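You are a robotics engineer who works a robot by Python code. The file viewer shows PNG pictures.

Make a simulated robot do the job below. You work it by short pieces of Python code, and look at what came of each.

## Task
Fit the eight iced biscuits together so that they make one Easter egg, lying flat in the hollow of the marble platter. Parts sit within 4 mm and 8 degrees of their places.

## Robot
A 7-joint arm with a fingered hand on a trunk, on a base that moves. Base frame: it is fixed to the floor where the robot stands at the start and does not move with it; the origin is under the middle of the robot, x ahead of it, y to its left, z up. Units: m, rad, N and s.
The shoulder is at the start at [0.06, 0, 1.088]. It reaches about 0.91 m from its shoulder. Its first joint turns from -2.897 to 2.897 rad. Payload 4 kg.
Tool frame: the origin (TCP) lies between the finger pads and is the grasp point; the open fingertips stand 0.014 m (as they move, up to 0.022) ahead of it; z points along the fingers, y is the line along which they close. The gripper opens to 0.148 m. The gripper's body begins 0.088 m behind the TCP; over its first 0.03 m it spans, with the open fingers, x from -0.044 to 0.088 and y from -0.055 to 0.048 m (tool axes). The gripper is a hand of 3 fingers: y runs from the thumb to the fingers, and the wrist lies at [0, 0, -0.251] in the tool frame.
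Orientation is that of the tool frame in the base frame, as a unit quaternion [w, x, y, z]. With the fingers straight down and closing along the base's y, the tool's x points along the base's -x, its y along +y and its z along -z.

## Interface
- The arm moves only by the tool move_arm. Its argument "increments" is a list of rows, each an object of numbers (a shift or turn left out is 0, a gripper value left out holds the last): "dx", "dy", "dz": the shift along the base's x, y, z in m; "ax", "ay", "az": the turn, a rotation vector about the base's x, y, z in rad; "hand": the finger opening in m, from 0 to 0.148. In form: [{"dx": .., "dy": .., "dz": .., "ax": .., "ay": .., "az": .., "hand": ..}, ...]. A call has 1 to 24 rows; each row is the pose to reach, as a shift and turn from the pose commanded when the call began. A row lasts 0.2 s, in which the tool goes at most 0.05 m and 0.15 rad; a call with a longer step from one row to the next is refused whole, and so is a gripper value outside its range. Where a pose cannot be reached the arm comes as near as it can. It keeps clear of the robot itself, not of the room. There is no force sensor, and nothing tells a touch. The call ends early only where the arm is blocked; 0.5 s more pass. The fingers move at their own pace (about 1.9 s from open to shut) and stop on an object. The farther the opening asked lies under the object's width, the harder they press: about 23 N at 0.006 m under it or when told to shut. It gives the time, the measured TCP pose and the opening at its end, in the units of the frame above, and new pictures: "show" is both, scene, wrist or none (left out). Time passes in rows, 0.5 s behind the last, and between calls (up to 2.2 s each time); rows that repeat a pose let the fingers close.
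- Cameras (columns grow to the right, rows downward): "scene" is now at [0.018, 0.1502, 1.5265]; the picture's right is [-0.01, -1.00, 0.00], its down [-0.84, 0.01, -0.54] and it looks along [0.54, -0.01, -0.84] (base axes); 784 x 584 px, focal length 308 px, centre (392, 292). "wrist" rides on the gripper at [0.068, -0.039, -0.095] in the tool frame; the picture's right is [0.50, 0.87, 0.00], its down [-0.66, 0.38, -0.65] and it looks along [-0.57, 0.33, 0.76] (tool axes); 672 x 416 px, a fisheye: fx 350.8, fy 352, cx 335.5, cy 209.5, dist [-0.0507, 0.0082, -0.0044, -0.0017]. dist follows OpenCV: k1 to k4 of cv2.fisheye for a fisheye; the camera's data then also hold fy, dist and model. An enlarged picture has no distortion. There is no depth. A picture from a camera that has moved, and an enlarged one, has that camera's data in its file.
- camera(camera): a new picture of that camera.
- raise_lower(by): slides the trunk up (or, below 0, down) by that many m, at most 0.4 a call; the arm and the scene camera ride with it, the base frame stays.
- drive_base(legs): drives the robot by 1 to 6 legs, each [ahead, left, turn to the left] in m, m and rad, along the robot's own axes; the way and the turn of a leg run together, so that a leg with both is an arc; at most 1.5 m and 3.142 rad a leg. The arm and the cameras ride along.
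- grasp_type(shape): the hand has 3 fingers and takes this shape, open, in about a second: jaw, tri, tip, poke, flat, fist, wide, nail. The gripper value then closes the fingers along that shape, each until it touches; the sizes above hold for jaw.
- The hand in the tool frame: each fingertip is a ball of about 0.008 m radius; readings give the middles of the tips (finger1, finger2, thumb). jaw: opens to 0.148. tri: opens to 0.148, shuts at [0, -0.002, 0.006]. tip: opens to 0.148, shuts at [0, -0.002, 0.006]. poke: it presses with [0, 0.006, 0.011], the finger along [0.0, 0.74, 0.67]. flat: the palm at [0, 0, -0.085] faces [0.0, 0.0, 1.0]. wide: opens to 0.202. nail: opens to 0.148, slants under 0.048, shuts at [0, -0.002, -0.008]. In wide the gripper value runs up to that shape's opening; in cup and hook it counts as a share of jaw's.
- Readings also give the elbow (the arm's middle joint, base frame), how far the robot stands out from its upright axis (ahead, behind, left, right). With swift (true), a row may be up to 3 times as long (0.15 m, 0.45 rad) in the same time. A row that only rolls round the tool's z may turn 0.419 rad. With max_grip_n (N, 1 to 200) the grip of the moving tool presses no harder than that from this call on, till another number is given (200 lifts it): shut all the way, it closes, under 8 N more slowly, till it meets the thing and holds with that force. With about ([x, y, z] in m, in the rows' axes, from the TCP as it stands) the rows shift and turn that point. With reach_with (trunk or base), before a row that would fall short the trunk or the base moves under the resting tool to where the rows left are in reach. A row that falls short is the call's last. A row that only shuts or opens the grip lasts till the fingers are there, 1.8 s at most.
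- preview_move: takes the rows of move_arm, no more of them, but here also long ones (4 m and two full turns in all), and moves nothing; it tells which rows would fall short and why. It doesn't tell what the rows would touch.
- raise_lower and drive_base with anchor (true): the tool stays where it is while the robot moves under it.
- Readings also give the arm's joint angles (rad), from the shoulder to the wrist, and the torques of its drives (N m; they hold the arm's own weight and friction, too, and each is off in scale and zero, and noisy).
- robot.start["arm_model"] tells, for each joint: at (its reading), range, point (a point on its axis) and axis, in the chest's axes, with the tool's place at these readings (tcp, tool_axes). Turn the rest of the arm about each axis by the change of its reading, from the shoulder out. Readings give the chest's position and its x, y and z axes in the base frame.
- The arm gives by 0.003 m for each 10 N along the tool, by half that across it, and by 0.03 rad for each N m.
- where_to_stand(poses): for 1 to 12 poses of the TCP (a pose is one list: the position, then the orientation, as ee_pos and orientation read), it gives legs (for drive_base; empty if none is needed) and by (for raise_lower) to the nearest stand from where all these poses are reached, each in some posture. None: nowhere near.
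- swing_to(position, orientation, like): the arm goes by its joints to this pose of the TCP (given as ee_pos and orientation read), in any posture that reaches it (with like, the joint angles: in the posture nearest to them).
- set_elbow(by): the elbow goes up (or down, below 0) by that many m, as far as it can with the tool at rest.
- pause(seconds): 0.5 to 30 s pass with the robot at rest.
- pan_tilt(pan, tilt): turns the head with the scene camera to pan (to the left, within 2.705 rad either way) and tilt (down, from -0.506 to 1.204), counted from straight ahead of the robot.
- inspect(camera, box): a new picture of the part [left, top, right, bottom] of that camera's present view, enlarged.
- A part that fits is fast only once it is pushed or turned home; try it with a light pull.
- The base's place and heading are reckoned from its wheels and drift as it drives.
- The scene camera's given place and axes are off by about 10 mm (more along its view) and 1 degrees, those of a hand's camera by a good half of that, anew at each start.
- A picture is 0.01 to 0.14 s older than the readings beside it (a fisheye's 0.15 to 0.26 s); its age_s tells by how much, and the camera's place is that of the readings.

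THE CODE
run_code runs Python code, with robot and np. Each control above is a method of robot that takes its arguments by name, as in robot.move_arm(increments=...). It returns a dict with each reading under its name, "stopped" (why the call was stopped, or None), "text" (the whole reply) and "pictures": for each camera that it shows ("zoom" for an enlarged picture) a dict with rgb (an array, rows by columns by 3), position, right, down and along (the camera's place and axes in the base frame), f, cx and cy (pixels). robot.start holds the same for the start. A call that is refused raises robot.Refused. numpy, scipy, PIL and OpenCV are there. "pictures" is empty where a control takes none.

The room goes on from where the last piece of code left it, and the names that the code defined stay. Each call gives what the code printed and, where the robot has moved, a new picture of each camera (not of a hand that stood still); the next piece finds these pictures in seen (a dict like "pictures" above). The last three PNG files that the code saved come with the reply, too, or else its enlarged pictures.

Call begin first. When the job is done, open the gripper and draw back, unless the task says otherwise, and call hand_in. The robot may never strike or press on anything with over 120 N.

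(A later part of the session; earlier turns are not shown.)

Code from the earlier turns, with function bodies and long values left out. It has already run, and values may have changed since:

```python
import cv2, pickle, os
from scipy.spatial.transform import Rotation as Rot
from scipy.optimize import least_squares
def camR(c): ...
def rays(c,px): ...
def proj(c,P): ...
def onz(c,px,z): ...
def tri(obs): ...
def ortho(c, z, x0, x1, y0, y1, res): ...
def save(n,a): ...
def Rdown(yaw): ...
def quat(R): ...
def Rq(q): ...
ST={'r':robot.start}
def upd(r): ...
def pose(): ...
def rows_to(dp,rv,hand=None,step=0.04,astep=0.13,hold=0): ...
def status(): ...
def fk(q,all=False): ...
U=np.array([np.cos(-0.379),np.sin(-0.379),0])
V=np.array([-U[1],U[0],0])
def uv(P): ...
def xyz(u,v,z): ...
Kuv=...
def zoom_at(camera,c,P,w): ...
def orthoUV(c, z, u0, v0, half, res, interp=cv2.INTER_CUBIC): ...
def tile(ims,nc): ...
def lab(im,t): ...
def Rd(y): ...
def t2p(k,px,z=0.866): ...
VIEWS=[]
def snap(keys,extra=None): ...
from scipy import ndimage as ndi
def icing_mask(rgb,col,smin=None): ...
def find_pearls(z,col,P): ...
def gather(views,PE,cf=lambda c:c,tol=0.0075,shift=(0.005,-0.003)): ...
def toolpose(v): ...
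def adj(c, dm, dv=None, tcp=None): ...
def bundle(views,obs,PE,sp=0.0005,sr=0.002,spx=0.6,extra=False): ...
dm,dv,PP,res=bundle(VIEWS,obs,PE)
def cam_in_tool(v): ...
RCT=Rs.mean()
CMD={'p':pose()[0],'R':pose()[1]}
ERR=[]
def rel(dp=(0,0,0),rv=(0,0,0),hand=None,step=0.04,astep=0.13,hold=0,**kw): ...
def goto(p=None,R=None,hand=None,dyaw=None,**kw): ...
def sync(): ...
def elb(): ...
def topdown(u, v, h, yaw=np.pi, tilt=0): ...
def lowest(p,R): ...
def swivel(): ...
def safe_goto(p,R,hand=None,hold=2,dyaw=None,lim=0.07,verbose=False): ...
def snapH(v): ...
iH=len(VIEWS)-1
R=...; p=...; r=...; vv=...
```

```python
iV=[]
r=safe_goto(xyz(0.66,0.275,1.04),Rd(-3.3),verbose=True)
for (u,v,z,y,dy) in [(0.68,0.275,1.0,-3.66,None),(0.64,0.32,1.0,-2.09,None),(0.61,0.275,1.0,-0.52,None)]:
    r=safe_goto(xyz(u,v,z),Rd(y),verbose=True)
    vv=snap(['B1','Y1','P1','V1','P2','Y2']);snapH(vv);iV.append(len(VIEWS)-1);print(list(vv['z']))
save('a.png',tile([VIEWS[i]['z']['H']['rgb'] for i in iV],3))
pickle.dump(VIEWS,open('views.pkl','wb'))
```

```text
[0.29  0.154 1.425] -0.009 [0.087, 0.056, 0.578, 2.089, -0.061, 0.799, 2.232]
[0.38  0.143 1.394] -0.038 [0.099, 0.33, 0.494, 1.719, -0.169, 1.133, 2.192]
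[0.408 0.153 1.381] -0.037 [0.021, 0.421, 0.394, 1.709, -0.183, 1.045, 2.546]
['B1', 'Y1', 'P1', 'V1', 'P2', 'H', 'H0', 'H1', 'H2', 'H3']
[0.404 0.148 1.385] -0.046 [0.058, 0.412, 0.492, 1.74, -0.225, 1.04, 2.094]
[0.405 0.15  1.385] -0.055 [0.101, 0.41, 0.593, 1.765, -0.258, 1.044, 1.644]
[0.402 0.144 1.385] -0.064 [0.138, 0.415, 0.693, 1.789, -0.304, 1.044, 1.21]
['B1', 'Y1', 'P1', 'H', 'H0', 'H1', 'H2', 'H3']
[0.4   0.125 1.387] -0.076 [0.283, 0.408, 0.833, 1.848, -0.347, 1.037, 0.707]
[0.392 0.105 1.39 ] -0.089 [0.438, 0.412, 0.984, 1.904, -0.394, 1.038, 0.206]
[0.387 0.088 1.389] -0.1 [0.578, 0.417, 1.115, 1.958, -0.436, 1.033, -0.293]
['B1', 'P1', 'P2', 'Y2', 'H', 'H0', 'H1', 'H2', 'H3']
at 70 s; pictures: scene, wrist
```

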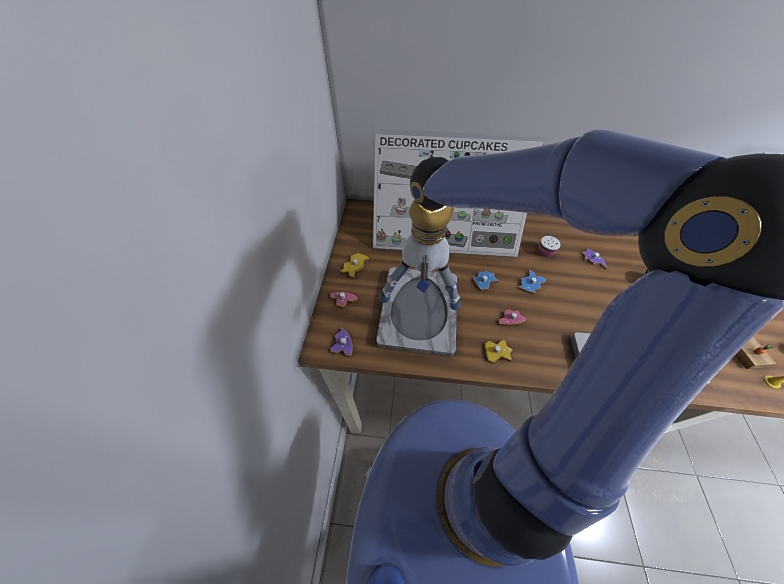

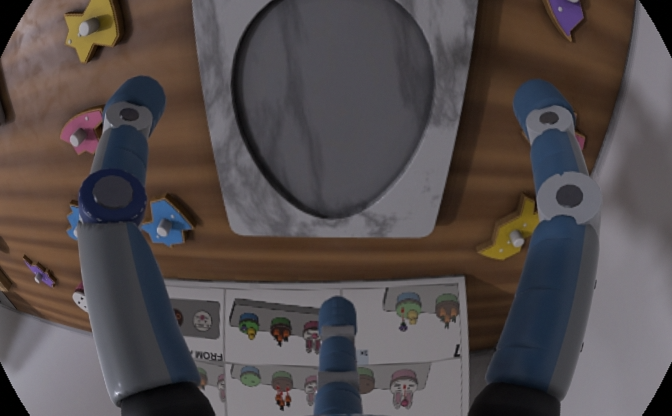

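```python
Kuv.pop('H',None)
ZP=0.8647
for i,v in enumerate(VIEWS[10:],10):
    for k,z in v['z'].items():
        if k not in Kuv: continue
        ps=find_pearls(z,k[0],xyz(*Kuv[k],0.866))
        print(i,k,[(uv(onz(adj(z,dm),p[:2],ZP)[0])[0].round(4).tolist()) for p in ps])
```

```text
10 Y1 [[0.5515, 0.0558], [0.5485, 0.0689]]
10 P1 [[0.6265, 0.0536]]
11 P1 []
11 B1 [[0.7733, 0.0887], [0.7636, 0.0983], [0.7443, 0.1173]]
11 B2 [[0.7775, -0.0336], [0.744, -0.0102]]
12 Y1 []
12 P1 [[0.6262, 0.0525]]
12 B1 [[0.7691, 0.0869], [0.7596, 0.0963], [0.7404, 0.1151]]
12 B2 [[0.7737, -0.034], [0.7405, -0.0109]]
13 B2 [[0.7736, -0.0351], [0.7404, -0.0119]]
13 V2 [[0.883, -0.2041], [0.8727, -0.2292]]
14 B1 []
14 Y1 []
14 P2 []
15 Y2 [[0.7918, 0.4569], [0.7794, 0.4621], [0.7546, 0.4727]]
15 P2 [[0.6595, 0.4908], [0.6401, 0.4722]]
16 P2 [[0.6546, 0.4898], [0.6353, 0.4714]]
16 V1 [[0.5349, 0.4416]]
17 V1 [[0.5345, 0.4443], [0.5077, 0.4468]]
18 B1 []
18 Y1 []
18 P1 []
18 V1 [[0.5361, 0.442]]
18 P2 [[0.6557, 0.4905]]
19 B1 [[0.7419, 0.1185], [0.7707, 0.0903], [0.7423, -0.0078]]
19 Y1 []
19 P1 []
20 B1 [[0.739, 0.1188], [0.7678, 0.0907]]
20 P1 []
20 P2 []
20 Y2 [[0.7463, 0.4701], [0.7832, 0.4545]]
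at 70 s; pictures: none, as the robot has not moved
```

```python
PE=dict(PP)
for n,(u,v) in {'B2b':(0.771,-0.033),'V2a':(0.880,-0.202),'V2b':(0.870,-0.227),'Y2a':(0.786,0.457),'Y2c':(0.774,0.462),'Y2b':(0.749,0.473),'P2a':(0.654,0.490),'P2b':(0.635,0.471),'V1a':(0.533,0.443),'V1b':(0.506,0.446)}.items(): PE[n]=xyz(u,v,ZP)
obs=gather(VIEWS,PE,cf=lambda c:adj(c,dm),tol=0.009,shift=(0.002,0))
print(len(obs))
dm,dv,PP,res=bundle(VIEWS,obs,PE,sp=0.0007,sr=0.003,spx=0.3)
print(dv*1000); print({k:(uv(p)[0].round(4).tolist(),float(round(p[2],4))) for k,p in PP.items()})
print('mount err in tool',RCT.apply(dm[:3]))
print([(o[0],o[1],r.round(1)) for o,r in zip(obs,res) if np.abs(r).max()>0.7])
```

```text
78
rms px 0.05642871271843903 max 0.18099200742210542 dm [-0.0018  0.0013 -0.0085  0.0079  0.001  -0.0071] sd [0.0004 0.0006 0.0008 0.0014 0.0015 0.0016] df -5.30385236836253e-10 9.99999959946891e-07 sdz 0.001005253681809839
[[-1.4746  0.476   0.3065  1.9896 -0.4327 -2.0268]
 [ 1.2034 -0.8594 -0.8937 -1.9314  4.9757 -3.3287]
 [ 0.0414 -0.9923 -1.5439 -0.5564  1.7769 -1.1595]
 [-0.1193  1.5105  0.1583  0.9043 -0.8556  3.7783]
 [ 0.5319 -0.2284 -0.1199 -3.5731  0.5506  2.3706]
 [ 0.3501 -0.2864  0.7739 -0.1057 -1.0312  1.769 ]
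 [ 0.3803  0.6137 -0.3382  2.2248  0.36    4.0636]
 [-0.4546  0.3428  0.1481  1.0264  0.8942  2.6675]
 [-0.307   0.075   0.1604  0.1468  0.9959 -1.2724]
 [ 1.0292 -0.4112  0.5023 -0.3243 -2.3344  5.562 ]
 [ 0.0255  0.338  -0.4629  0.5727 -0.4622 -1.9014]
 [-1.8334 -0.2292 -1.5537  0.0345  3.493  -0.4869]
 [ 0.5996  0.0315  1.7286  0.984  -4.1261 -1.9814]
 [ 0.1666 -0.3055 -0.0681 -1.0338 -0.4496 -0.3706]
 [ 0.     -0.     -0.     -0.      0.      0.    ]
 [-0.9026  0.1981  0.038   0.7031  2.8537 -0.0083]
 [ 1.1938  0.2426  0.4989  1.6314 -4.4713 -1.5847]
 [ 0.4711 -0.6288 -0.1094 -1.8468 -1.2187 -0.9565]
 [-1.017  -0.258   0.07   -0.3391  3.3673  2.8443]
 [-0.7927  0.2189 -0.2367  1.5493  1.8202 -3.1968]
 [ 0.1676  0.3457  0.597   0.2852 -2.3717 -2.3407]]
{'B1a': ([0.7392, 0.1165], 0.869), 'B1b': ([0.7679, 0.0877], 0.869), 'B1c': ([0.7583, 0.0973], 0.869), 'B2a': ([0.738, -0.0107], 0.8689), 'B2b': ([0.7712, -0.0342], 0.869), 'P1a': ([0.6233, 0.0542], 0.8689), 'P2a': ([0.6555, 0.4912], 0.8689), 'P2b': ([0.6358, 0.4726], 0.869), 'V1a': ([0.5342, 0.4434], 0.8688), 'V1b': ([0.5072, 0.4461], 0.8689), 'V2a': ([0.8798, -0.2046], 0.8689), 'V2b': ([0.8692, -0.2297], 0.8689), 'Y1a': ([0.5452, 0.0703], 0.8688), 'Y1b': ([0.5481, 0.0571], 0.8688), 'Y2a': ([0.7883, 0.4559], 0.8689), 'Y2b': ([0.751, 0.4721], 0.8689), 'Y2c': ([0.7758, 0.4613], 0.8689)}
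mount err in tool [ 0.003  -0.0039 -0.0073]
[]
at 70 s; pictures: none, as the robot has not moved
```

```python
def cv_(i,k):
    v=VIEWS[i]; z=v['full'] if k=='full' else v['z'][k]
    return adj(z,dm,dv[i],np.array(v['r']['ee_pos']))
c=cv_(0,'P1')
# enlarged crop of a slanted view with height ticks
def crop(c,P,w,s):
    px=proj(c,P)[0]; M=np.array([[s,0,w*s/2-px[0]*s],[0,s,w*s/2-px[1]*s]])
    o=dict(c);o.update(rgb=cv2.warpAffine(c['rgb'],M,(int(w*s),int(w*s)),flags=cv2.INTER_CUBIC),f=c['f']*s,cx=c['cx']*s+M[0,2],cy=c['cy']*s+M[1,2]);return o
cA=crop(cv_(0,'P1'),xyz(0.634,0.038,0.868),380,2);cB=crop(cv_(7,'P1'),xyz(0.634,0.038,0.868),380,2)
save('a.png',np.hstack([cA['rgb'],cB['rgb']]))
```

```text
at 70 s; pictures: a.png
```

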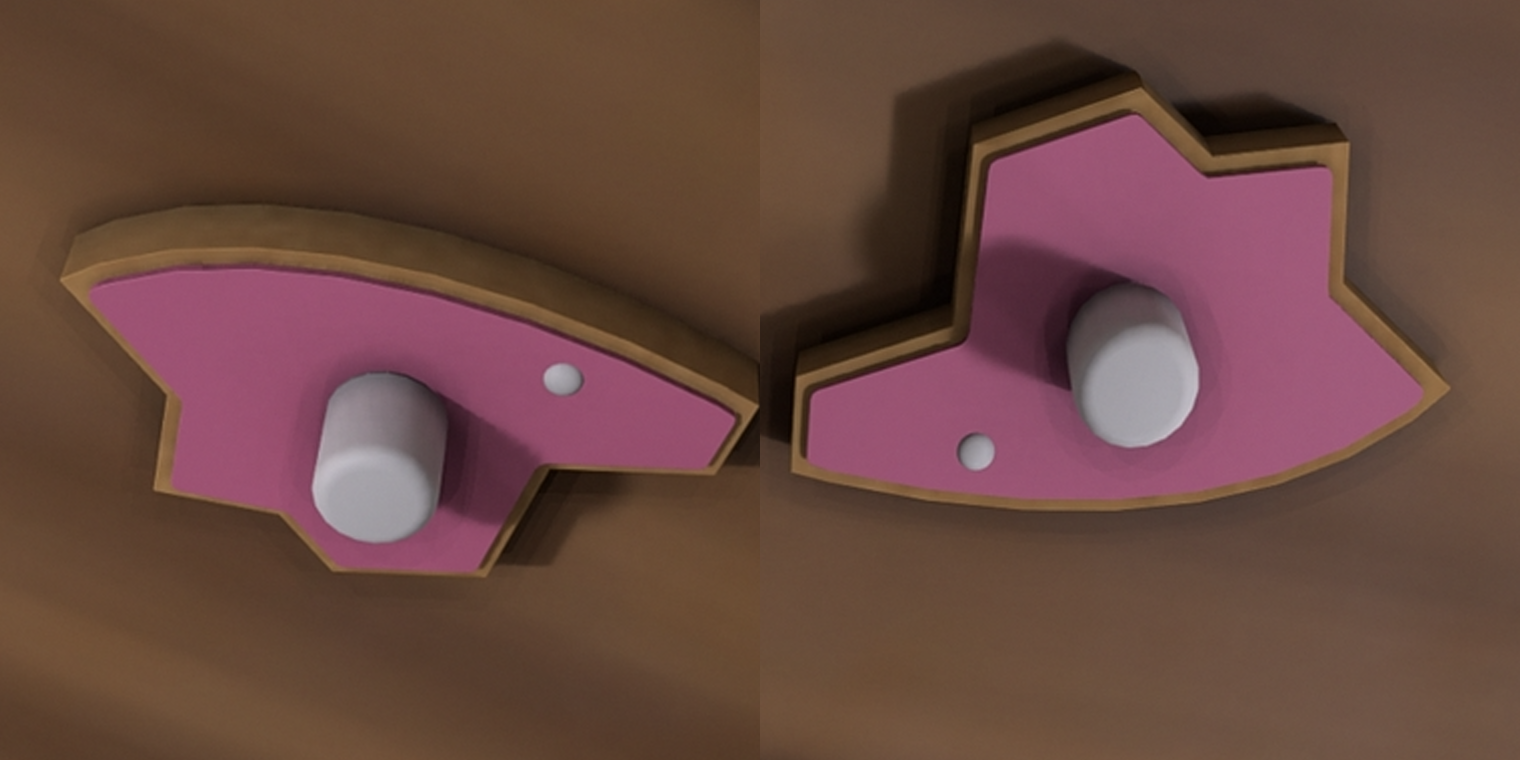

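```python
B=lambda x,y:(x-760,y)
for n,a,b in [('tip',(61,279),B(1450,388)),('c',(154,490),B(1348,143)),('c2',(333,571),B(1145,88)),('c3',(486,576),B(974,145)),('c4',(714,473),B(795,377)),('ice tip',(90,294),B(1424,391)),('ice c',(173,483),B(1329,169)),('knobtop',(376,496),B(1137,389))]:
    X,e=tri([(cA,a),(cB,b)]);print(n,uv(X)[0],round(X[2],4),np.round(e[0],5))
def height_at(c,px,X):
    d=rays(c,px)[0]; o=c['position']; s=((X-o)[:2]@d[:2])/(d[:2]@d[:2]); P=o+s*d; return P[2],np.linalg.norm((P-X)[:2])
X,_=tri([(cA,(61,279)),(cB,B(1450,388))]);print('table',height_at(cA,(77,236),X))
X,_=tri([(cA,(154,490)),(cB,B(1348,143))]);print('table',height_at(cB,B(1339,123),X))
print('knob dia',128*np.linalg.norm(cA['position']-xyz(0.636,0.037,0.884))/cA['f'])
ims=[]
for i in [iH]+iV:
    ims.append(orthoUV(cv_(i,'H'),0.878,0.645,0.275,0.125,0.0004))
save('a.png',tile(ims,2))
```

```text
tip [0.6391 0.0042] 0.8677 6e-05
c [0.6608 0.0233] 0.8679 0.0
c2 [0.6619 0.0452] 0.8679 0.00029
c3 [0.6538 0.0608] 0.8677 8e-05
c4 [0.6274 0.0754] 0.8675 3e-05
ice tip [0.6386 0.0073] 0.8687 0.00012
ice c [0.6582 0.0246] 0.8685 1e-05
knobtop [0.6374 0.0406] 0.8818 0.0001
table (np.float64(0.8598593729349782), np.float64(0.00012291564501445805))
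table (np.float64(0.8607408510232724), np.float64(0.00036736033679451736))
knob dia 0.013041724384032682
at 70 s; pictures: a.png
```

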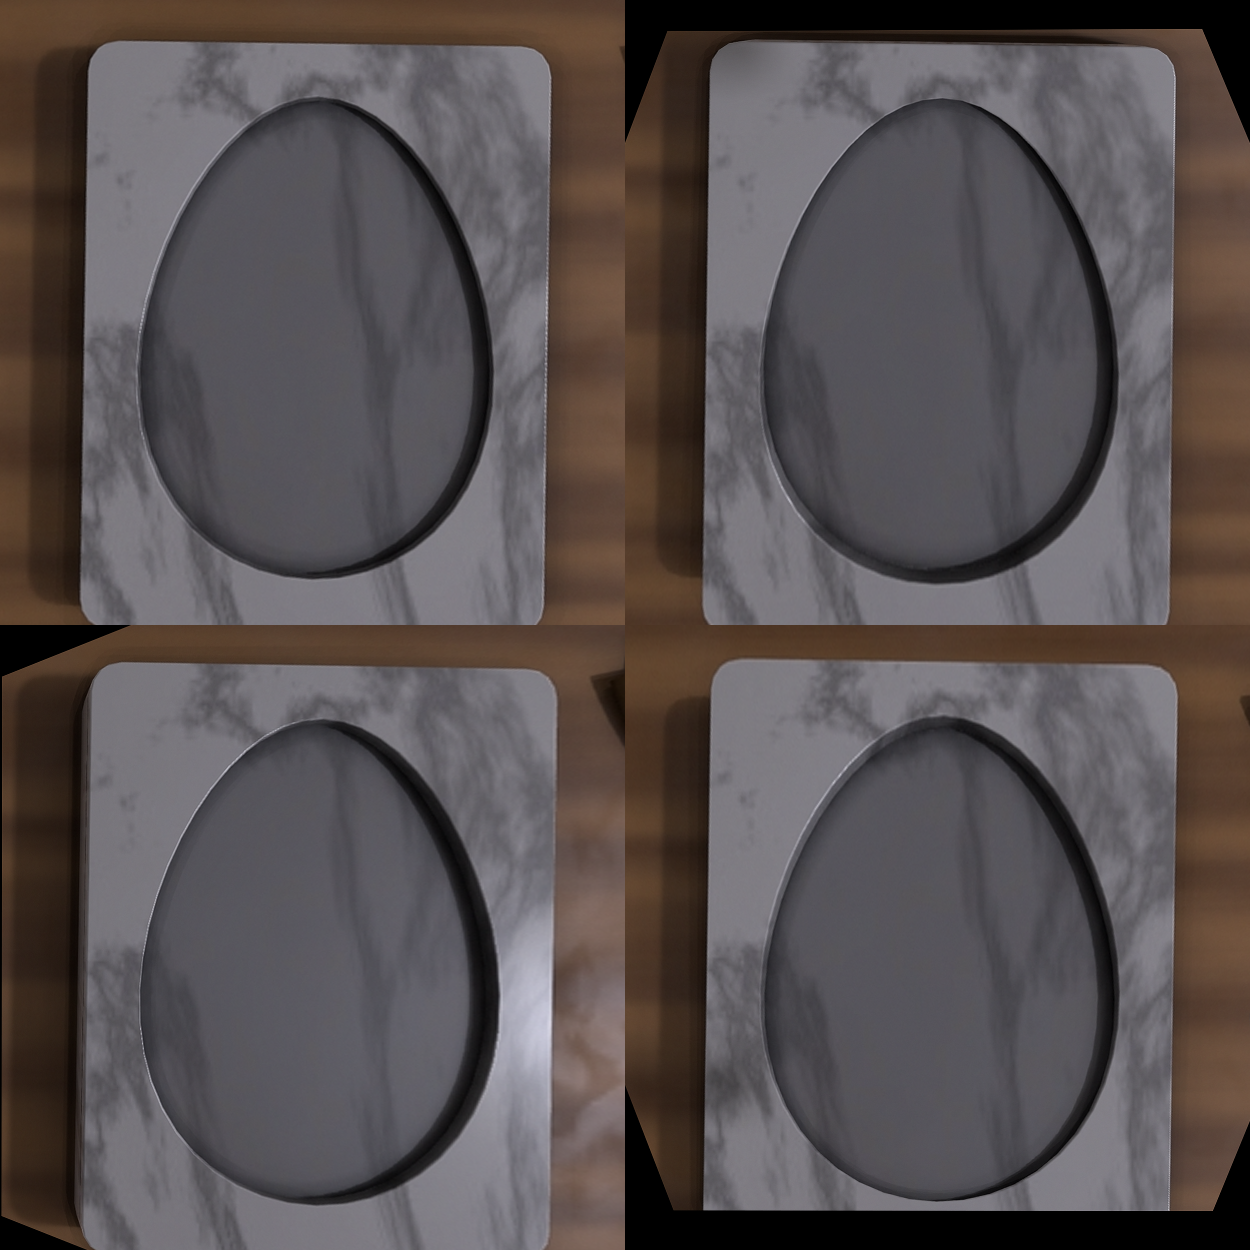

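```python
def grid_uv(u0,v0,hu,hv,res):
    nu=int(round(hu/res));nv=int(round(hv/res))
    UU,VV=np.meshgrid(u0-np.arange(-nu,nu+1)*res,v0-np.arange(-nv,nv+1)*res,indexing='ij');return UU,VV
def mosaic(cs,z,UU,VV):
    P=UU.reshape(-1,1)*U+VV.reshape(-1,1)*V+[0,0,z]
    acc=np.zeros(UU.shape+(3,));W=np.zeros(UU.shape)
    for c in cs:
        m=proj(c,P).astype(np.float32).reshape(UU.shape+(2,));h,w=c['rgb'].shape[:2]
        front=(((P-c['position'])@c['along'])>0.01).reshape(UU.shape)
        e=np.minimum(np.minimum(m[...,0],w-1-m[...,0]),np.minimum(m[...,1],h-1-m[...,1]))
        wt=np.clip((e-2)/25,0,1)*front*(c['f']/1000)**6
        acc+=cv2.remap(c['rgb'],m[...,0],m[...,1],cv2.INTER_CUBIC)*wt[...,None];W+=wt
    return (acc/np.maximum(W,1e-9)[...,None]).astype(np.uint8),W>0
HK=['H','H0','H1','H2','H3']
RES=0.00025;GU,GV=grid_uv(0.64,0.275,0.13,0.11,RES)
def px2uv(p,GU=None,GV=None,res=RES):
    GU=globals()['GU'] if GU is None else GU;GV=globals()['GV'] if GV is None else GV
    p=np.atleast_2d(p);return np.c_[GU[0,0]-p[:,1]*res,GV[0,0]-p[:,0]*res]
def uv2px(q,GU=None,GV=None,res=RES):
    GU=globals()['GU'] if GU is None else GU;GV=globals()['GV'] if GV is None else GV
    q=np.atleast_2d(q);return np.c_[(GV[0,0]-q[:,1])/res,(GU[0,0]-q[:,0])/res]
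def hp(im,s=10):
    g=np.log(cv2.cvtColor(im,cv2.COLOR_RGB2GRAY).astype(np.float32)+5);return cv2.GaussianBlur(g,(0,0),1.2)-cv2.GaussianBlur(g,(0,0),s)
def lg(im): return cv2.GaussianBlur(np.log(cv2.cvtColor(im,cv2.COLOR_RGB2GRAY).astype(np.float32)+5),(0,0),1.0)
def match(A,Bm,x,y,h,s,x2=None,y2=None):
    x2=x if x2 is None else x2;y2=y if y2 is None else y2
    if min(x2,y2)-h-s<0 or x2+h+s>=Bm.shape[1] or y2+h+s>=Bm.shape[0]: return None
    T=A[y-h:y+h+1,x-h:x+h+1];S=Bm[y2-h-s:y2+h+s+1,x2-h-s:x2+h+s+1]
    M=cv2.matchTemplate(S,T,cv2.TM_CCOEFF_NORMED);j,i=np.unravel_index(np.argmax(M),M.shape)
    if i in(0,2*s) or j in(0,2*s): return None
    w=M[j-1:j+2,i-1:i+2];g=np.array([(w[1,2]-w[1,0])/2,(w[2,1]-w[0,1])/2])
    hxy=(w[2,2]+w[0,0]-w[0,2]-w[2,0])/4;Hs=np.array([[w[1,2]+w[1,0]-2*w[1,1],hxy],[hxy,w[2,1]+w[0,1]-2*w[1,1]]])
    ev=np.linalg.eigvalsh(-Hs)
    if ev[0]<=0: return None
    d=-np.linalg.solve(Hs,g)
    if np.abs(d).max()>1.5: return None
    return x2+i-s+d[0],y2+j-s+d[1],M[j,i],-Hs
ZT=0.882
OM={i:mosaic([cv_(i,k) for k in HK],ZT,GU,GV)[0] for i in [iH]+iV}
ref=OM[iH];save('a.png',ref)
print(ref.shape)
```

```text
(1041, 881, 3)
at 70 s; pictures: a.png
```

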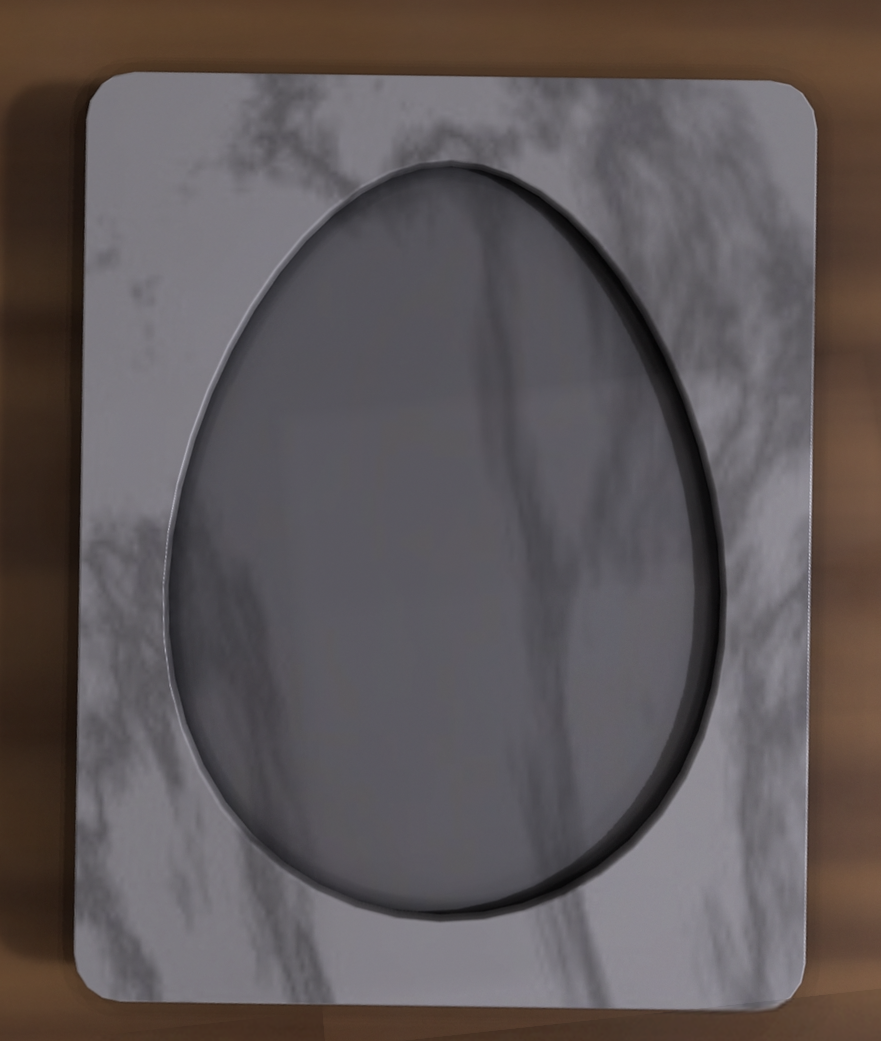

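```python
top_pts=[(270,130),(315,160),(545,110),(620,150),(700,160),(660,230),(760,270),(700,320),(770,350),(760,440),(145,295),(120,560),(120,650),(770,620),(770,700),(125,760),(110,880),(185,870),(290,950),(730,930),(760,820),(450,130)]
floor_pts=[(240,585),(570,585),(630,570),(520,750),(265,720),(600,500)]
Lr=lg(ref);obsM=[];PE2=dict(PP)
for grp,pts,h in (('T',top_pts,20),('F',floor_pts,36)):
  for j,(x,y) in enumerate(pts):
    n='%s_%d'%(grp,j);q=px2uv((x,y))[0];P=xyz(q[0],q[1],ZT);o=[(iH,n,VIEWS[iH]['z']['H'],proj(cv_(iH,'H'),P)[0])];sc=[]
    for i in iV:
        m=match(Lr,lg(OM[i]),x,y,h,26)
        if m and m[2]>0.9:
            q2=px2uv(m[:2])[0];o.append((i,n,VIEWS[i]['z']['H'],proj(cv_(i,'H'),xyz(q2[0],q2[1],ZT))[0]));sc.append((i,round(m[0]-x,1),round(m[1]-y,1),round(float(m[2]),2)))
    if len(o)>=3: obsM+=o;PE2[n]=P
def bundle2(views,obs,PE,sp=0.0008,sr=0.003):
    names=sorted({o[1] for o in obs}); nv=len(views)
    grp=np.array([{'T':1,'F':2}.get(n[0],0) for n in names])
    x0=np.r_[dm,np.r_[dv,np.zeros((nv-len(dv),6))].ravel(),np.concatenate([PE[n][:2] for n in names]),0.869,0.882,0.876]
    def un(x): return x[:6],x[6:6+6*nv].reshape(nv,6),np.c_[x[6+6*nv:-3].reshape(-1,2),x[-3:][grp]]
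    def f(x):
        dm_,dv_,P=un(x);res=[]
        for i,n,z,p in obs:
            c=adj(z,dm_,dv_[i],np.array(views[i]['r']['ee_pos']))
            res.append((proj(c,P[names.index(n)])[0]-p)/(0.5 if n[0]=='F' else 0.15))
        return np.r_[np.concatenate(res),(dv_[:,:3]/sp).ravel(),(dv_[:,3:]/sr).ravel(),dm_[:3]/0.006,dm_[3:]/0.01]
    s=least_squares(f,x0,x_scale=0.001,loss='soft_l1',f_scale=2.0);x=s.x
    sd=np.sqrt(np.diag(np.linalg.inv(s.jac.T@s.jac)))
    r=f(x)[:2*len(obs)].reshape(-1,2);print('rms',r.std(),np.abs(r).max(),'dm',x[:6],'z',x[-3:],sd[-3:])
    a,b,P=un(x);return a,b,dict(zip(names,P)),r
print(len(obsM))
dm,dv,PP2,res=bundle2(VIEWS,obs+obsM,PE2)
print(dv[[iH]+iV]*1000)
print([(o[0],o[1],r.round(1)) for o,r in zip(obs+obsM,res) if np.abs(r).max()>2.5])
```

```text
106
rms 0.6212608147970468 6.800682783234985 dm [-0.0018  0.0015 -0.0086  0.0082  0.001  -0.0069] z [0.8692 0.8819 0.876 ] [0.0009 0.0009 0.001 ]
[[ 0.3294  0.3172  1.2357 -0.4292 -0.2321 -0.786 ]
 [-1.5896 -0.3333  0.2122 -1.0313  2.722   0.7717]
 [-1.1908  0.5555 -0.2055  0.6502  1.3311 -2.4192]
 [ 0.3165  0.4543  0.6042 -0.387  -1.1437 -3.1077]]
[(14, 'T_8', array([ 2.4, -6.8])), (20, 'T_15', array([ 2.3, -3.6]))]
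at 70 s; pictures: none, as the robot has not moved
```

```python
ZT=0.8819;ZF=0.876;ZB=0.868;ZI=0.8689;ZP=0.8692;ZTAB=0.860
best={'Y1':10,'P1':10,'B1':11,'B2':11,'V1':17,'P2':16,'Y2':15,'V2':13}
CEN={'Y1':(0.543,0.08),'P1':(0.637,0.04),'B1':(0.745,0.1),'B2':(0.757,-0.025),'V1':(0.523,0.448),'P2':(0.64,0.472),'Y2':(0.762,0.466),'V2':(0.872,-0.217)}
OP={k:orthoUV(cv_(best[k],k),ZB,*CEN[k],0.0525,0.00015) for k in best}
def gam(im,g=0.7): return (255*(im/255.)**g).astype(np.uint8)
ks=list(best)
save('a.png',tile([lab(gam(OP[k])[:700,:700],k) for k in ks[:4]],2));save('b.png',tile([lab(gam(OP[k])[:700,:700],k) for k in ks[4:]],2))
```

```text
at 70 s; pictures: a.png, b.png
```

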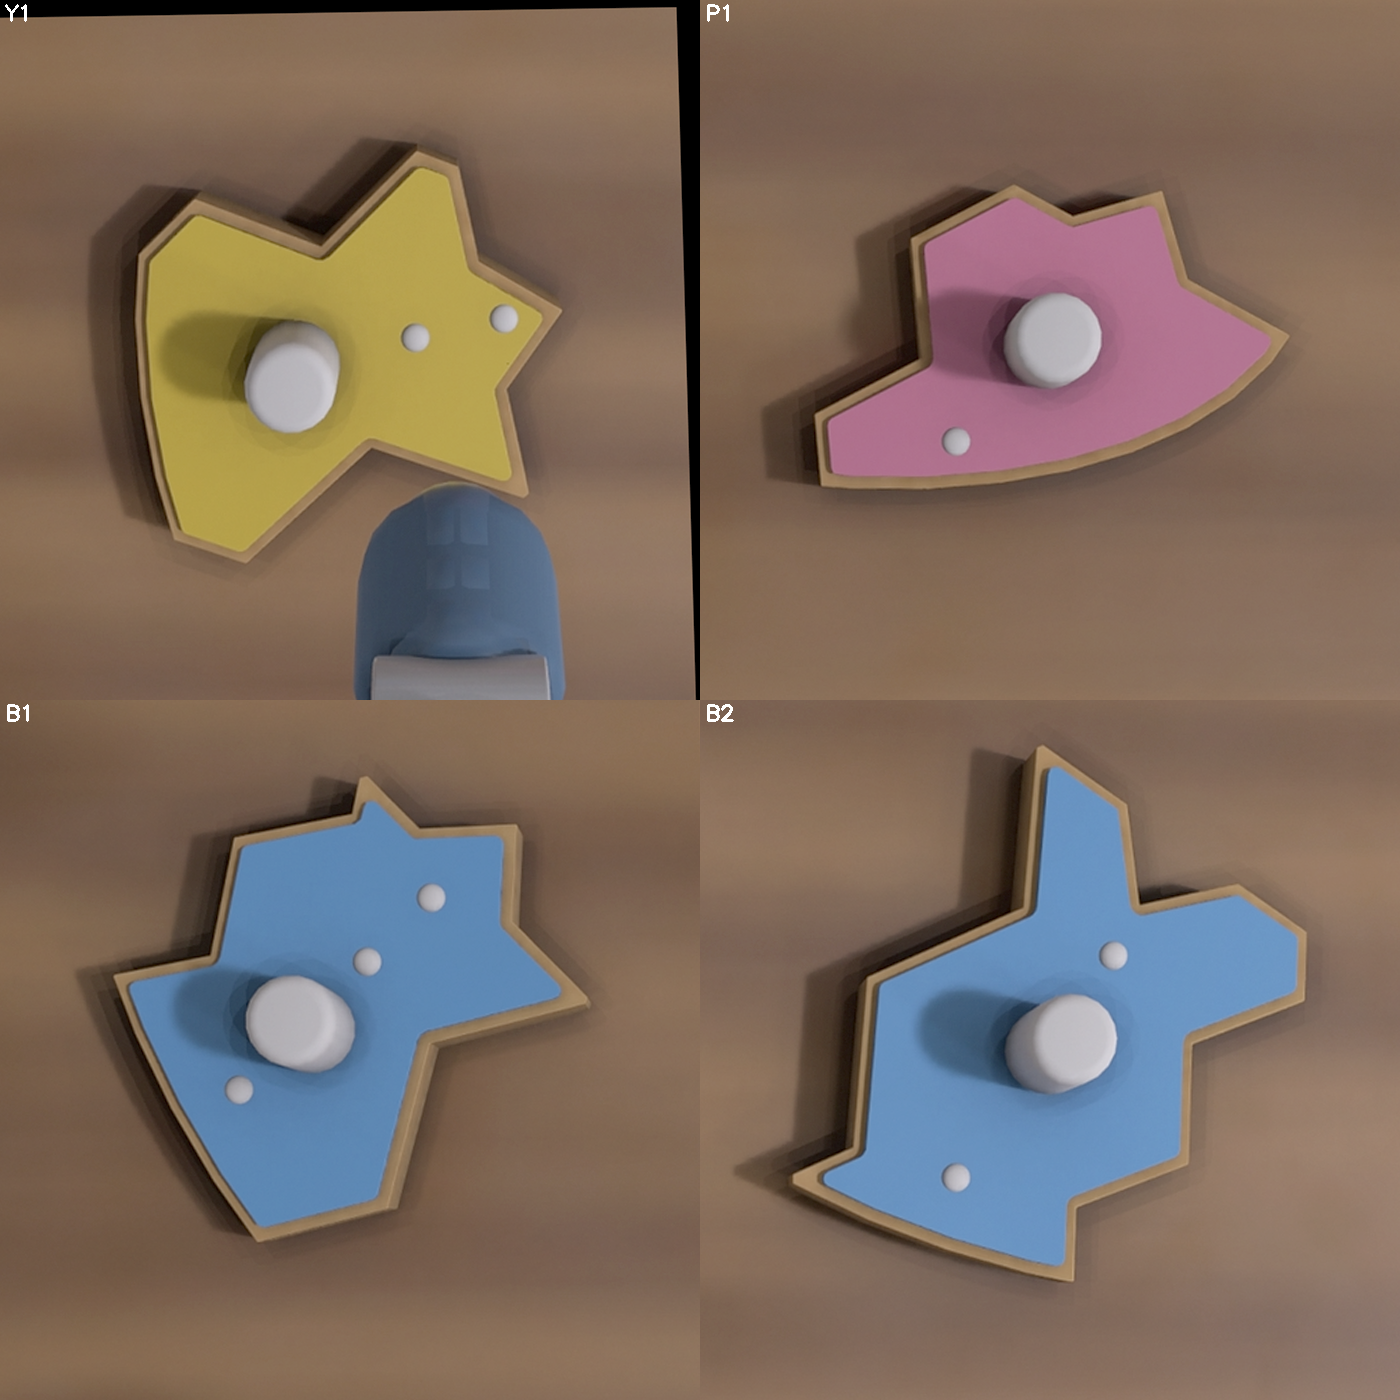

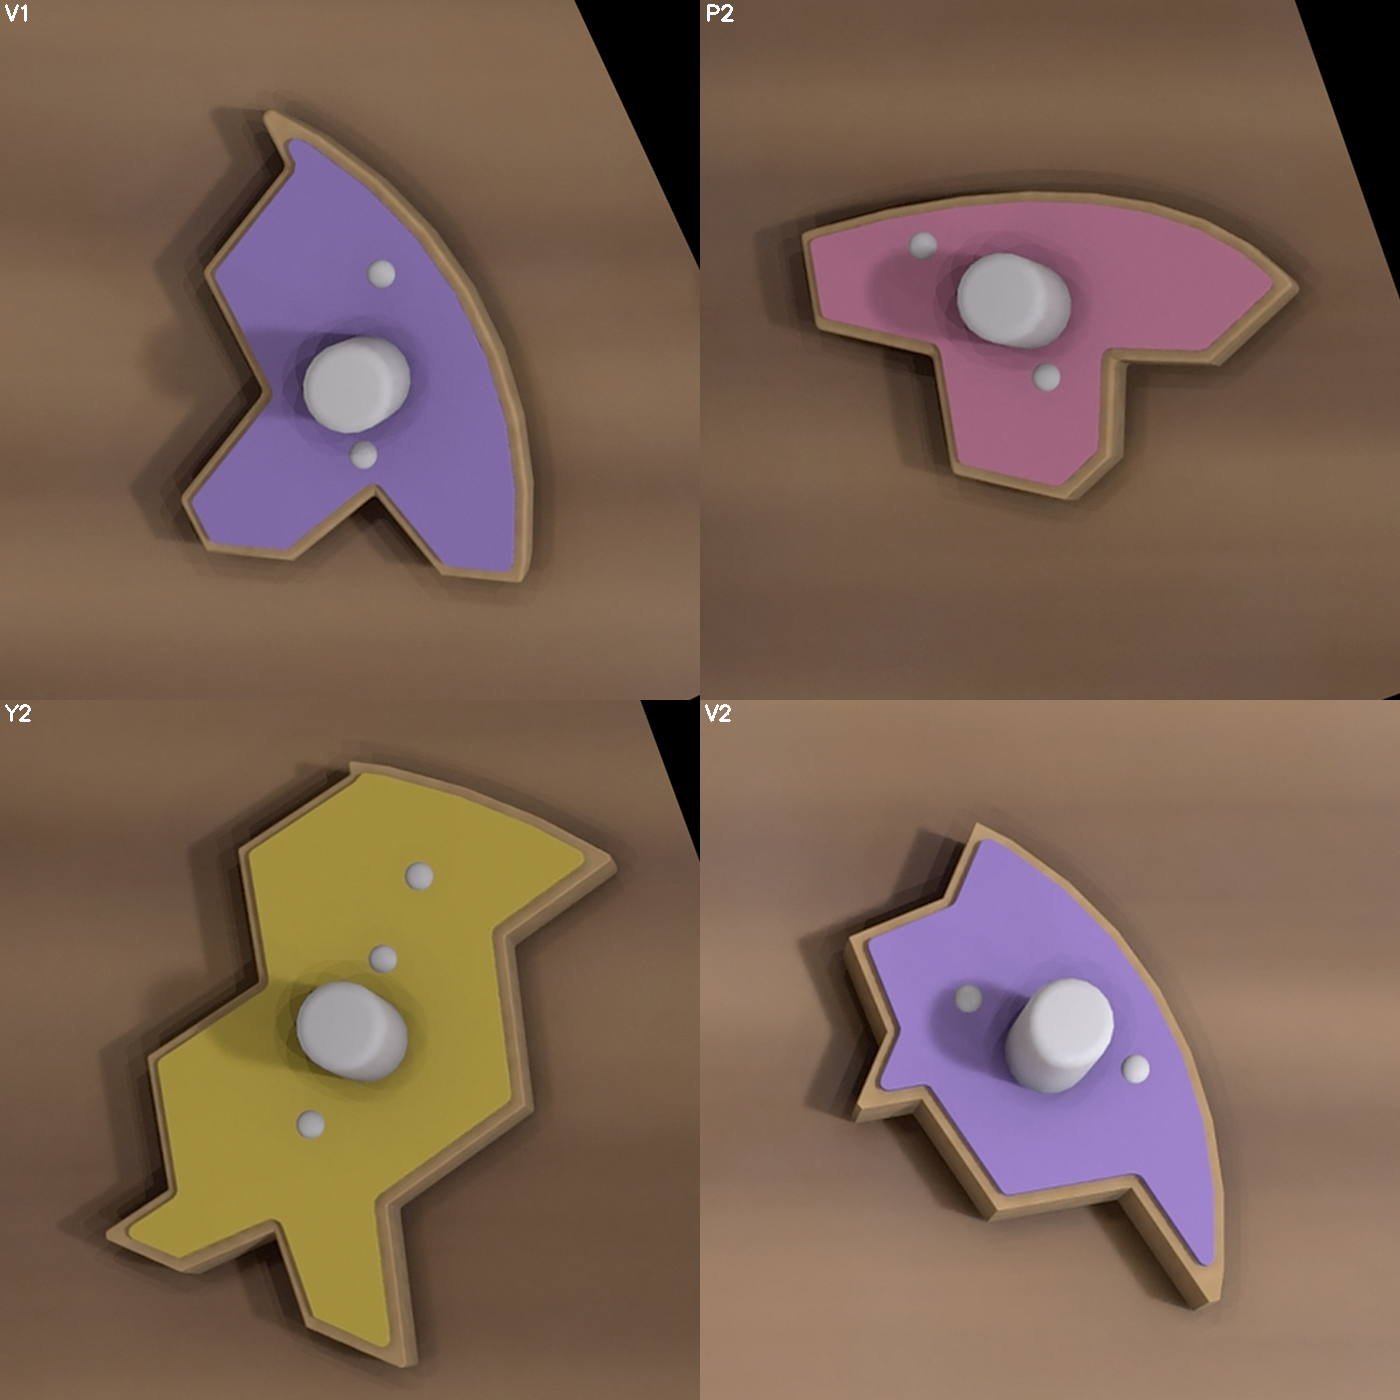

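```python
CL={'Y1':((0,0),[(175,539),(158,470),(146,410),(139,320),(141,253)],[(193,203),(321,247),(414,156),(454,170),(475,262),(557,314),(508,388),(527,496),(371,449),(246,562)]),
'P1':((700,0),[(1287,335),(1252,373),(1215,403),(1130,446),(1065,466),(1000,480),(900,488),(821,485)],[(816,413),(920,359),(912,238),(1015,185),(1074,215),(1162,191),(1189,279)]),
'B1':((0,700),[(255,1236),(213,1175),(175,1110),(143,1045),(114,976)],[(211,957),(234,838),(352,815),(360,779),(367,777),(418,827),(515,825),(513,922),(583,997),(582,1002),(428,1042),(388,1202)]),
'B2':((700,700),[(1073,1280),(1010,1265),(950,1247),(870,1217),(795,1183)],[(794,1177),(854,1148),(869,976),(1026,907),(1039,746),(1044,746),(1127,804),(1141,904),(1239,885),(1306,933),(1304,999),(1192,1044),(1188,1163),(1076,1206)]),
'V1':((0,0),[(272,112),(330,142),(385,183),(428,230),(465,285),(492,340),(512,400),(525,490),(521,581)],[(441,574),(374,497),(294,559),(207,550),(182,499),(260,391),(205,273),(285,166),(264,117)]),
'P2':((700,0),[(803,234),(860,216),(920,203),(980,195),(1040,192),(1105,195),(1170,208),(1215,226),(1250,248),(1291,284)],[(1290,288),(1212,358),(1113,358),(1109,451),(1063,495),(952,471),(933,353),(816,327)]),
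'Y2':((0,700),[(351,762),(415,772),(480,792),(545,820),(606,854)],[(607,861),(503,935),(522,1103),(387,1204),(402,1360),(396,1363),(307,1325),(274,1231),(180,1266),(107,1236),(108,1230),(167,1189),(149,1056),(260,981),(239,849),(351,773)]),
'V2':((700,700),[(977,823),(1028,851),(1075,885),(1112,924),(1145,968),(1173,1015),(1195,1065),(1212,1122),(1223,1185),(1220,1298)],[(1213,1302),(1132,1185),(997,1204),(922,1096),(867,1107),(862,1101),(887,1030),(854,939),(945,899)])}
def tile2uv(k,p): 
    p=np.atleast_2d(np.array(p,float))-CL[k][0];return np.c_[CEN[k][0]-(p[:,1]-350)*0.00015,CEN[k][1]-(p[:,0]-350)*0.00015]
POLY={k:tile2uv(k,CL[k][1]+CL[k][2]) for k in CL};NR={k:len(CL[k][1]) for k in CL}
def P3(q,z): q=np.atleast_2d(q);return q[:,:1]*U+q[:,1:2]*V+np.array([0,0,1.0])*np.reshape(z,(-1,1))
def area(p): return 0.5*np.sum(p[:,0]*np.roll(p[:,1],-1)-p[:,1]*np.roll(p[:,0],-1))
def sdist(poly,q):
    # signed distance (neg inside)
    a=poly;b=np.roll(poly,-1,0);d=b-a
    t=np.clip(((q[:,None]-a)*d).sum(2)/np.maximum((d*d).sum(1),1e-15),0,1)
    D=np.linalg.norm(q[:,None]-(a+t[...,None]*d),axis=2).min(1)
    c=((a[:,1]>q[:,None,1])!=(b[:,1]>q[:,None,1]))&(q[:,None,0]<d[:,0]*(q[:,None,1]-a[:,1])/np.where(d[:,1]==0,1e-15,d[:,1])+a[:,0])
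    return np.where(c.sum(1)%2==1,-D,D)
def resample(p,ds,closed=True):
    pp=np.vstack([p,p[:1]]) if closed else p
    s=np.r_[0,np.cumsum(np.linalg.norm(np.diff(pp,axis=0),axis=1))];t=np.linspace(0,s[-1],int(round(s[-1]/ds))+1)
    if closed: t=t[:-1]
    return np.c_[np.interp(t,s,pp[:,0]),np.interp(t,s,pp[:,1])]
def normals(p):
    t=np.roll(p,-1,0)-np.roll(p,1,0);t/=np.linalg.norm(t,axis=1)[:,None]
    return np.c_[t[:,1],-t[:,0]]*np.sign(area(p))
def chroma(im):
    f=im.astype(np.float32)+2;return f/f.sum(-1,keepdims=True)
BRN=None
def ice_score(im,col,ref=None):
    ch=chroma(im); m=icing_mask(im,col); m=ndi.binary_erosion(m,iterations=3)
    ci=np.median(ch[m],0); cb=np.array([0.465,0.335,0.20]) if ref is None else ref
    d=ci-cb; return (ch-cb)@d/(d@d),ci
for k in ks:
    im=OP[k];ch=chroma(im);q=resample(POLY[k],0.002);q=q-normals(q)*0.0006
    px=np.c_[350-(q[:,1]-CEN[k][1])/0.00015,350-(q[:,0]-CEN[k][0])/0.00015].round().astype(int)
    print(k,round(area(POLY[k])*1e6),np.median(ch[px[:,1],px[:,0]],0),ice_score(im,k[0])[1])
```

```text
Y1 -2397 [0.4489 0.3369 0.2153] [0.4665 0.3931 0.141 ]
P1 -1950 [0.4481 0.3333 0.2197] [0.4383 0.2381 0.3236]
B1 -2543 [0.4366 0.3371 0.2254] [0.1939 0.3249 0.4814]
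B2 -2916 [0.4418 0.3371 0.2222] [0.2017 0.3249 0.4734]
V1 -2239 [0.443  0.3346 0.2222] [0.3141 0.2389 0.4468]
P2 -1926 [0.4522 0.3333 0.2147] [0.4455 0.2345 0.3199]
Y2 -3327 [0.4527 0.3376 0.2101] [0.4779 0.3965 0.1254]
V2 -2064 [0.437  0.3352 0.2274] [0.3123 0.2415 0.4461]
at 70 s; pictures: none, as the robot has not moved
```

```python
CB=np.array([0.446,0.336,0.218])
def samp(im,px): 
    px=px.astype(np.float32);return cv2.remap(im,px[...,0],px[...,1],cv2.INTER_LINEAR,borderValue=np.nan)
def edge_find(c,score,Q,N,rng=0.002,ds=0.00005):
    # Q,N: 3D points and outward normals; returns offset of the 50% crossing (inside=1 -> outside=0)
    t=np.arange(-rng,rng+ds/2,ds);P=Q[:,None]+t[None,:,None]*N[:,None]
    S=samp(score,proj(c,P.reshape(-1,3)).reshape(len(Q),len(t),2));out=np.full(len(Q),np.nan)
    k=int(0.0005/ds);k2=int(0.0003/ds)
    for i,s in enumerate(S):
        j=np.nonzero((s[:-1]>=0.5)&(s[1:]<0.5))[0]; j=j[(j>=k+2)&(j<len(t)-k-2)]
        j=[a for a in j if abs(s[a-k]-1)<0.4 and s[a+k2:a+k+2].min()<0.25]
        if j:
            a=min(j,key=lambda a:abs(t[a]));out[i]=t[a]+ds*(s[a]-0.5)/(s[a]-s[a+1])
    return out
def icing_contour(c,k):
    res=0.00005;o=orthoUV(c,ZI,*CEN[k],0.05,res);s,_=ice_score(o,k[0],CB)
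    m=(cv2.GaussianBlur(s.astype(np.float32),(0,0),2)>0.5)
    UU,VV=grid_uv(*CEN[k],0.05,0.05,res)
    pm=np.zeros(m.shape,np.uint8);cv2.fillPoly(pm,[uv2px(POLY[k],UU,VV,res).round().astype(np.int32)],1)
    m&=ndi.binary_erosion(pm,iterations=2)
    cs,_=cv2.findContours(m.astype(np.uint8),cv2.RETR_EXTERNAL,cv2.CHAIN_APPROX_NONE);ct=max(cs,key=cv2.contourArea)[:,0].astype(float)
    ct=ndi.gaussian_filter1d(ct,4,axis=0,mode='wrap');q=resample(px2uv(ct,UU,VV,res),0.0005);n=normals(q);q=q+n*res/2
    P=P3(q,ZI);d=P-c['position'];near=(uv(d)*n).sum(1)<0
    Pb=c['position']+d*((ZB+0.0001-c['position'][2])/d[:,2])[:,None]
    q[near]=uv(Pb)[near];return resample(ndi.gaussian_filter1d(q,0.7,axis=0,mode='wrap'),0.0005)
ICE={k:icing_contour(cv_(best[k],k),k) for k in ks}
for k in ks: d=sdist(POLY[k],ICE[k]);print(k,np.percentile(d*1000,[5,25,50,75,95]))
# hollow
cs=[cv_(iH,k) for k in HK]
UU,VV=grid_uv(0.64,0.275,0.13,0.11,RES);REF=mosaic(cs,ZT,UU,VV)[0]
def big(i,u,v): 
    a,b=grid_uv(u,v,0.012,0.012,0.00006);return gam(mosaic([cv_(i,k) for k in HK],ZT,a,b)[0])
save('a.png',tile([big(i,u,v) for i in (iH,iV[0],iV[2]) for (u,v) in [(0.728,0.275),(0.541,0.275),(0.62,0.343),(0.62,0.205)]],4))
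```

```text
Y1 [-1.9179 -1.6683 -1.2637 -1.024  -0.5731]
P1 [-1.8563 -1.6636 -1.5738 -1.3784 -0.7047]
B1 [-1.8097 -1.635  -1.4977 -1.2625 -0.9026]
B2 [-1.8772 -1.6527 -1.5388 -1.3715 -1.252 ]
V1 [-2.0913 -1.8885 -1.61   -1.3927 -1.2331]
P2 [-1.6334 -1.5082 -1.4047 -1.2843 -1.1514]
Y2 [-1.6702 -1.4973 -1.3208 -1.1858 -1.0277]
V2 [-1.8238 -1.6343 -1.4846 -1.3751 -1.1711]
at 70 s; pictures: a.png
```

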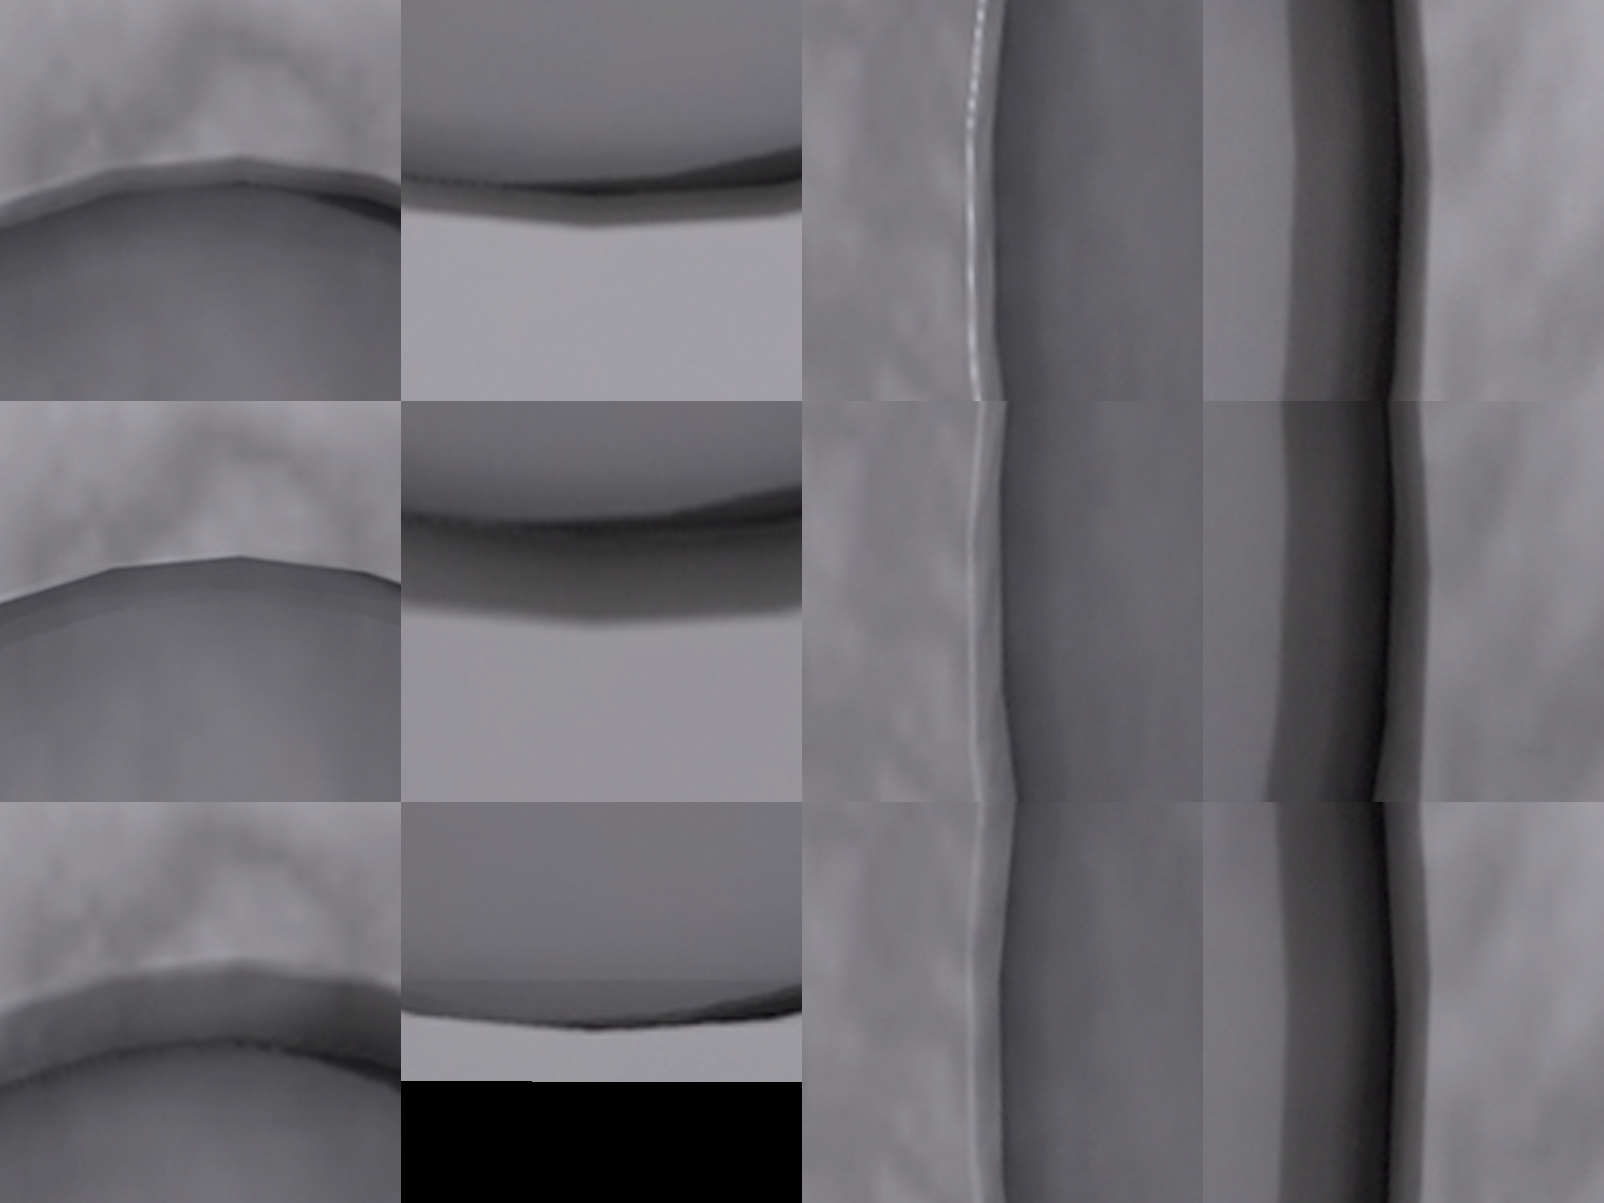

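```python
from scipy.interpolate import splprep,splev
rim0=px2uv([(447,160),(520,178),(590,240),(660,335),(710,460),(727,600),(705,735),(640,840),(550,902),(440,921),(330,897),(240,830),(180,720),(163,595),(182,470),(230,345),(300,240),(375,178),(447,160)])
tck,_=splprep(rim0.T,s=0,per=1);rim=resample(np.array(splev(np.linspace(0,1,1000)[:-1],tck)).T,0.001);nr=normals(rim)
MOS={i:mosaic([cv_(i,k) for k in HK],ZT,GU,GV)[0] for i in [iH]+iV}
offs=[]
for i in iV:
    g=cv2.cvtColor(MOS[i],cv2.COLOR_RGB2GRAY).astype(np.float32);t=np.arange(-0.003,0.003,0.00005)
    S=samp(g,uv2px((rim[:,None]+t[None,:,None]*nr[:,None]).reshape(-1,2)).reshape(len(rim),len(t),2))
    D=ndi.gaussian_filter1d(S,3,axis=1,order=1);o=t[np.argmax(D,1)]
    d=rim-uv(cv_(i,'H')['position']);near=(d*nr).sum(1)<0.002
    ok=near|(nr[:,1]<-0.3)
    o[~ok]=np.nan;offs.append(o)
import warnings;warnings.simplefilter('ignore')
offs=np.array(offs);om=np.nanmedian(offs,0);print('covered',np.isfinite(om).mean(),np.nanmax(np.nanstd(offs,0)),np.nanmedian(np.nanstd(offs,0)))
ok=np.isfinite(om);RP=(rim+om[:,None]*nr)[ok]
def egg(x,n=48):
    t=np.arange(n)*2*np.pi/n;a=x[3]*np.cos(t)+x[6]*np.cos(2*t);b=x[4]*np.sin(t)*(1-x[5]*np.cos(t)+x[7]*np.cos(t)**2)
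    c,s=np.cos(x[2]),np.sin(x[2]);return np.c_[x[0]+c*a-s*b,x[1]+s*a+c*b]
for n in (40,44,48,56,64,200):
    s=least_squares(lambda x:sdist(egg(x,n),RP)*1000,[0.635,0.274,0,0.095,0.07,0.15,0,0],x_scale=[.001,.001,.01,.001,.001,.01,.001,.01],loss='soft_l1',f_scale=0.1)
    print(n,s.x,np.percentile(np.abs(sdist(egg(s.x,n),RP))*1000,[50,90,99]))
    if n==48: EGG=s.x
```

```text
covered 0.9770114942528736 0.0006883958809354479 0.0
40 [ 0.6344  0.2739 -0.0134  0.0958  0.0701  0.1567  0.0006 -0.0042] [0.0777 0.2193 0.4002]
44 [ 0.6344  0.2739 -0.0134  0.0957  0.0701  0.1558  0.0006 -0.005 ] [0.0742 0.2162 0.334 ]
48 [ 0.6351  0.2739 -0.0134  0.0957  0.0699  0.1705 -0.0001  0.0001] [0.0547 0.1731 0.277 ]
56 [ 0.6371  0.2739 -0.0135  0.0957  0.0693  0.2152 -0.0022  0.0146] [0.0612 0.1993 0.3247]
64 [ 0.6347  0.2739 -0.0134  0.0956  0.07    0.1624  0.0003 -0.0022] [0.0658 0.1824 0.2938]
200 [ 0.6347  0.2739 -0.0133  0.0956  0.0699  0.1624  0.0002 -0.0021] [0.0638 0.1846 0.2921]
at 70 s; pictures: none, as the robot has not moved
```

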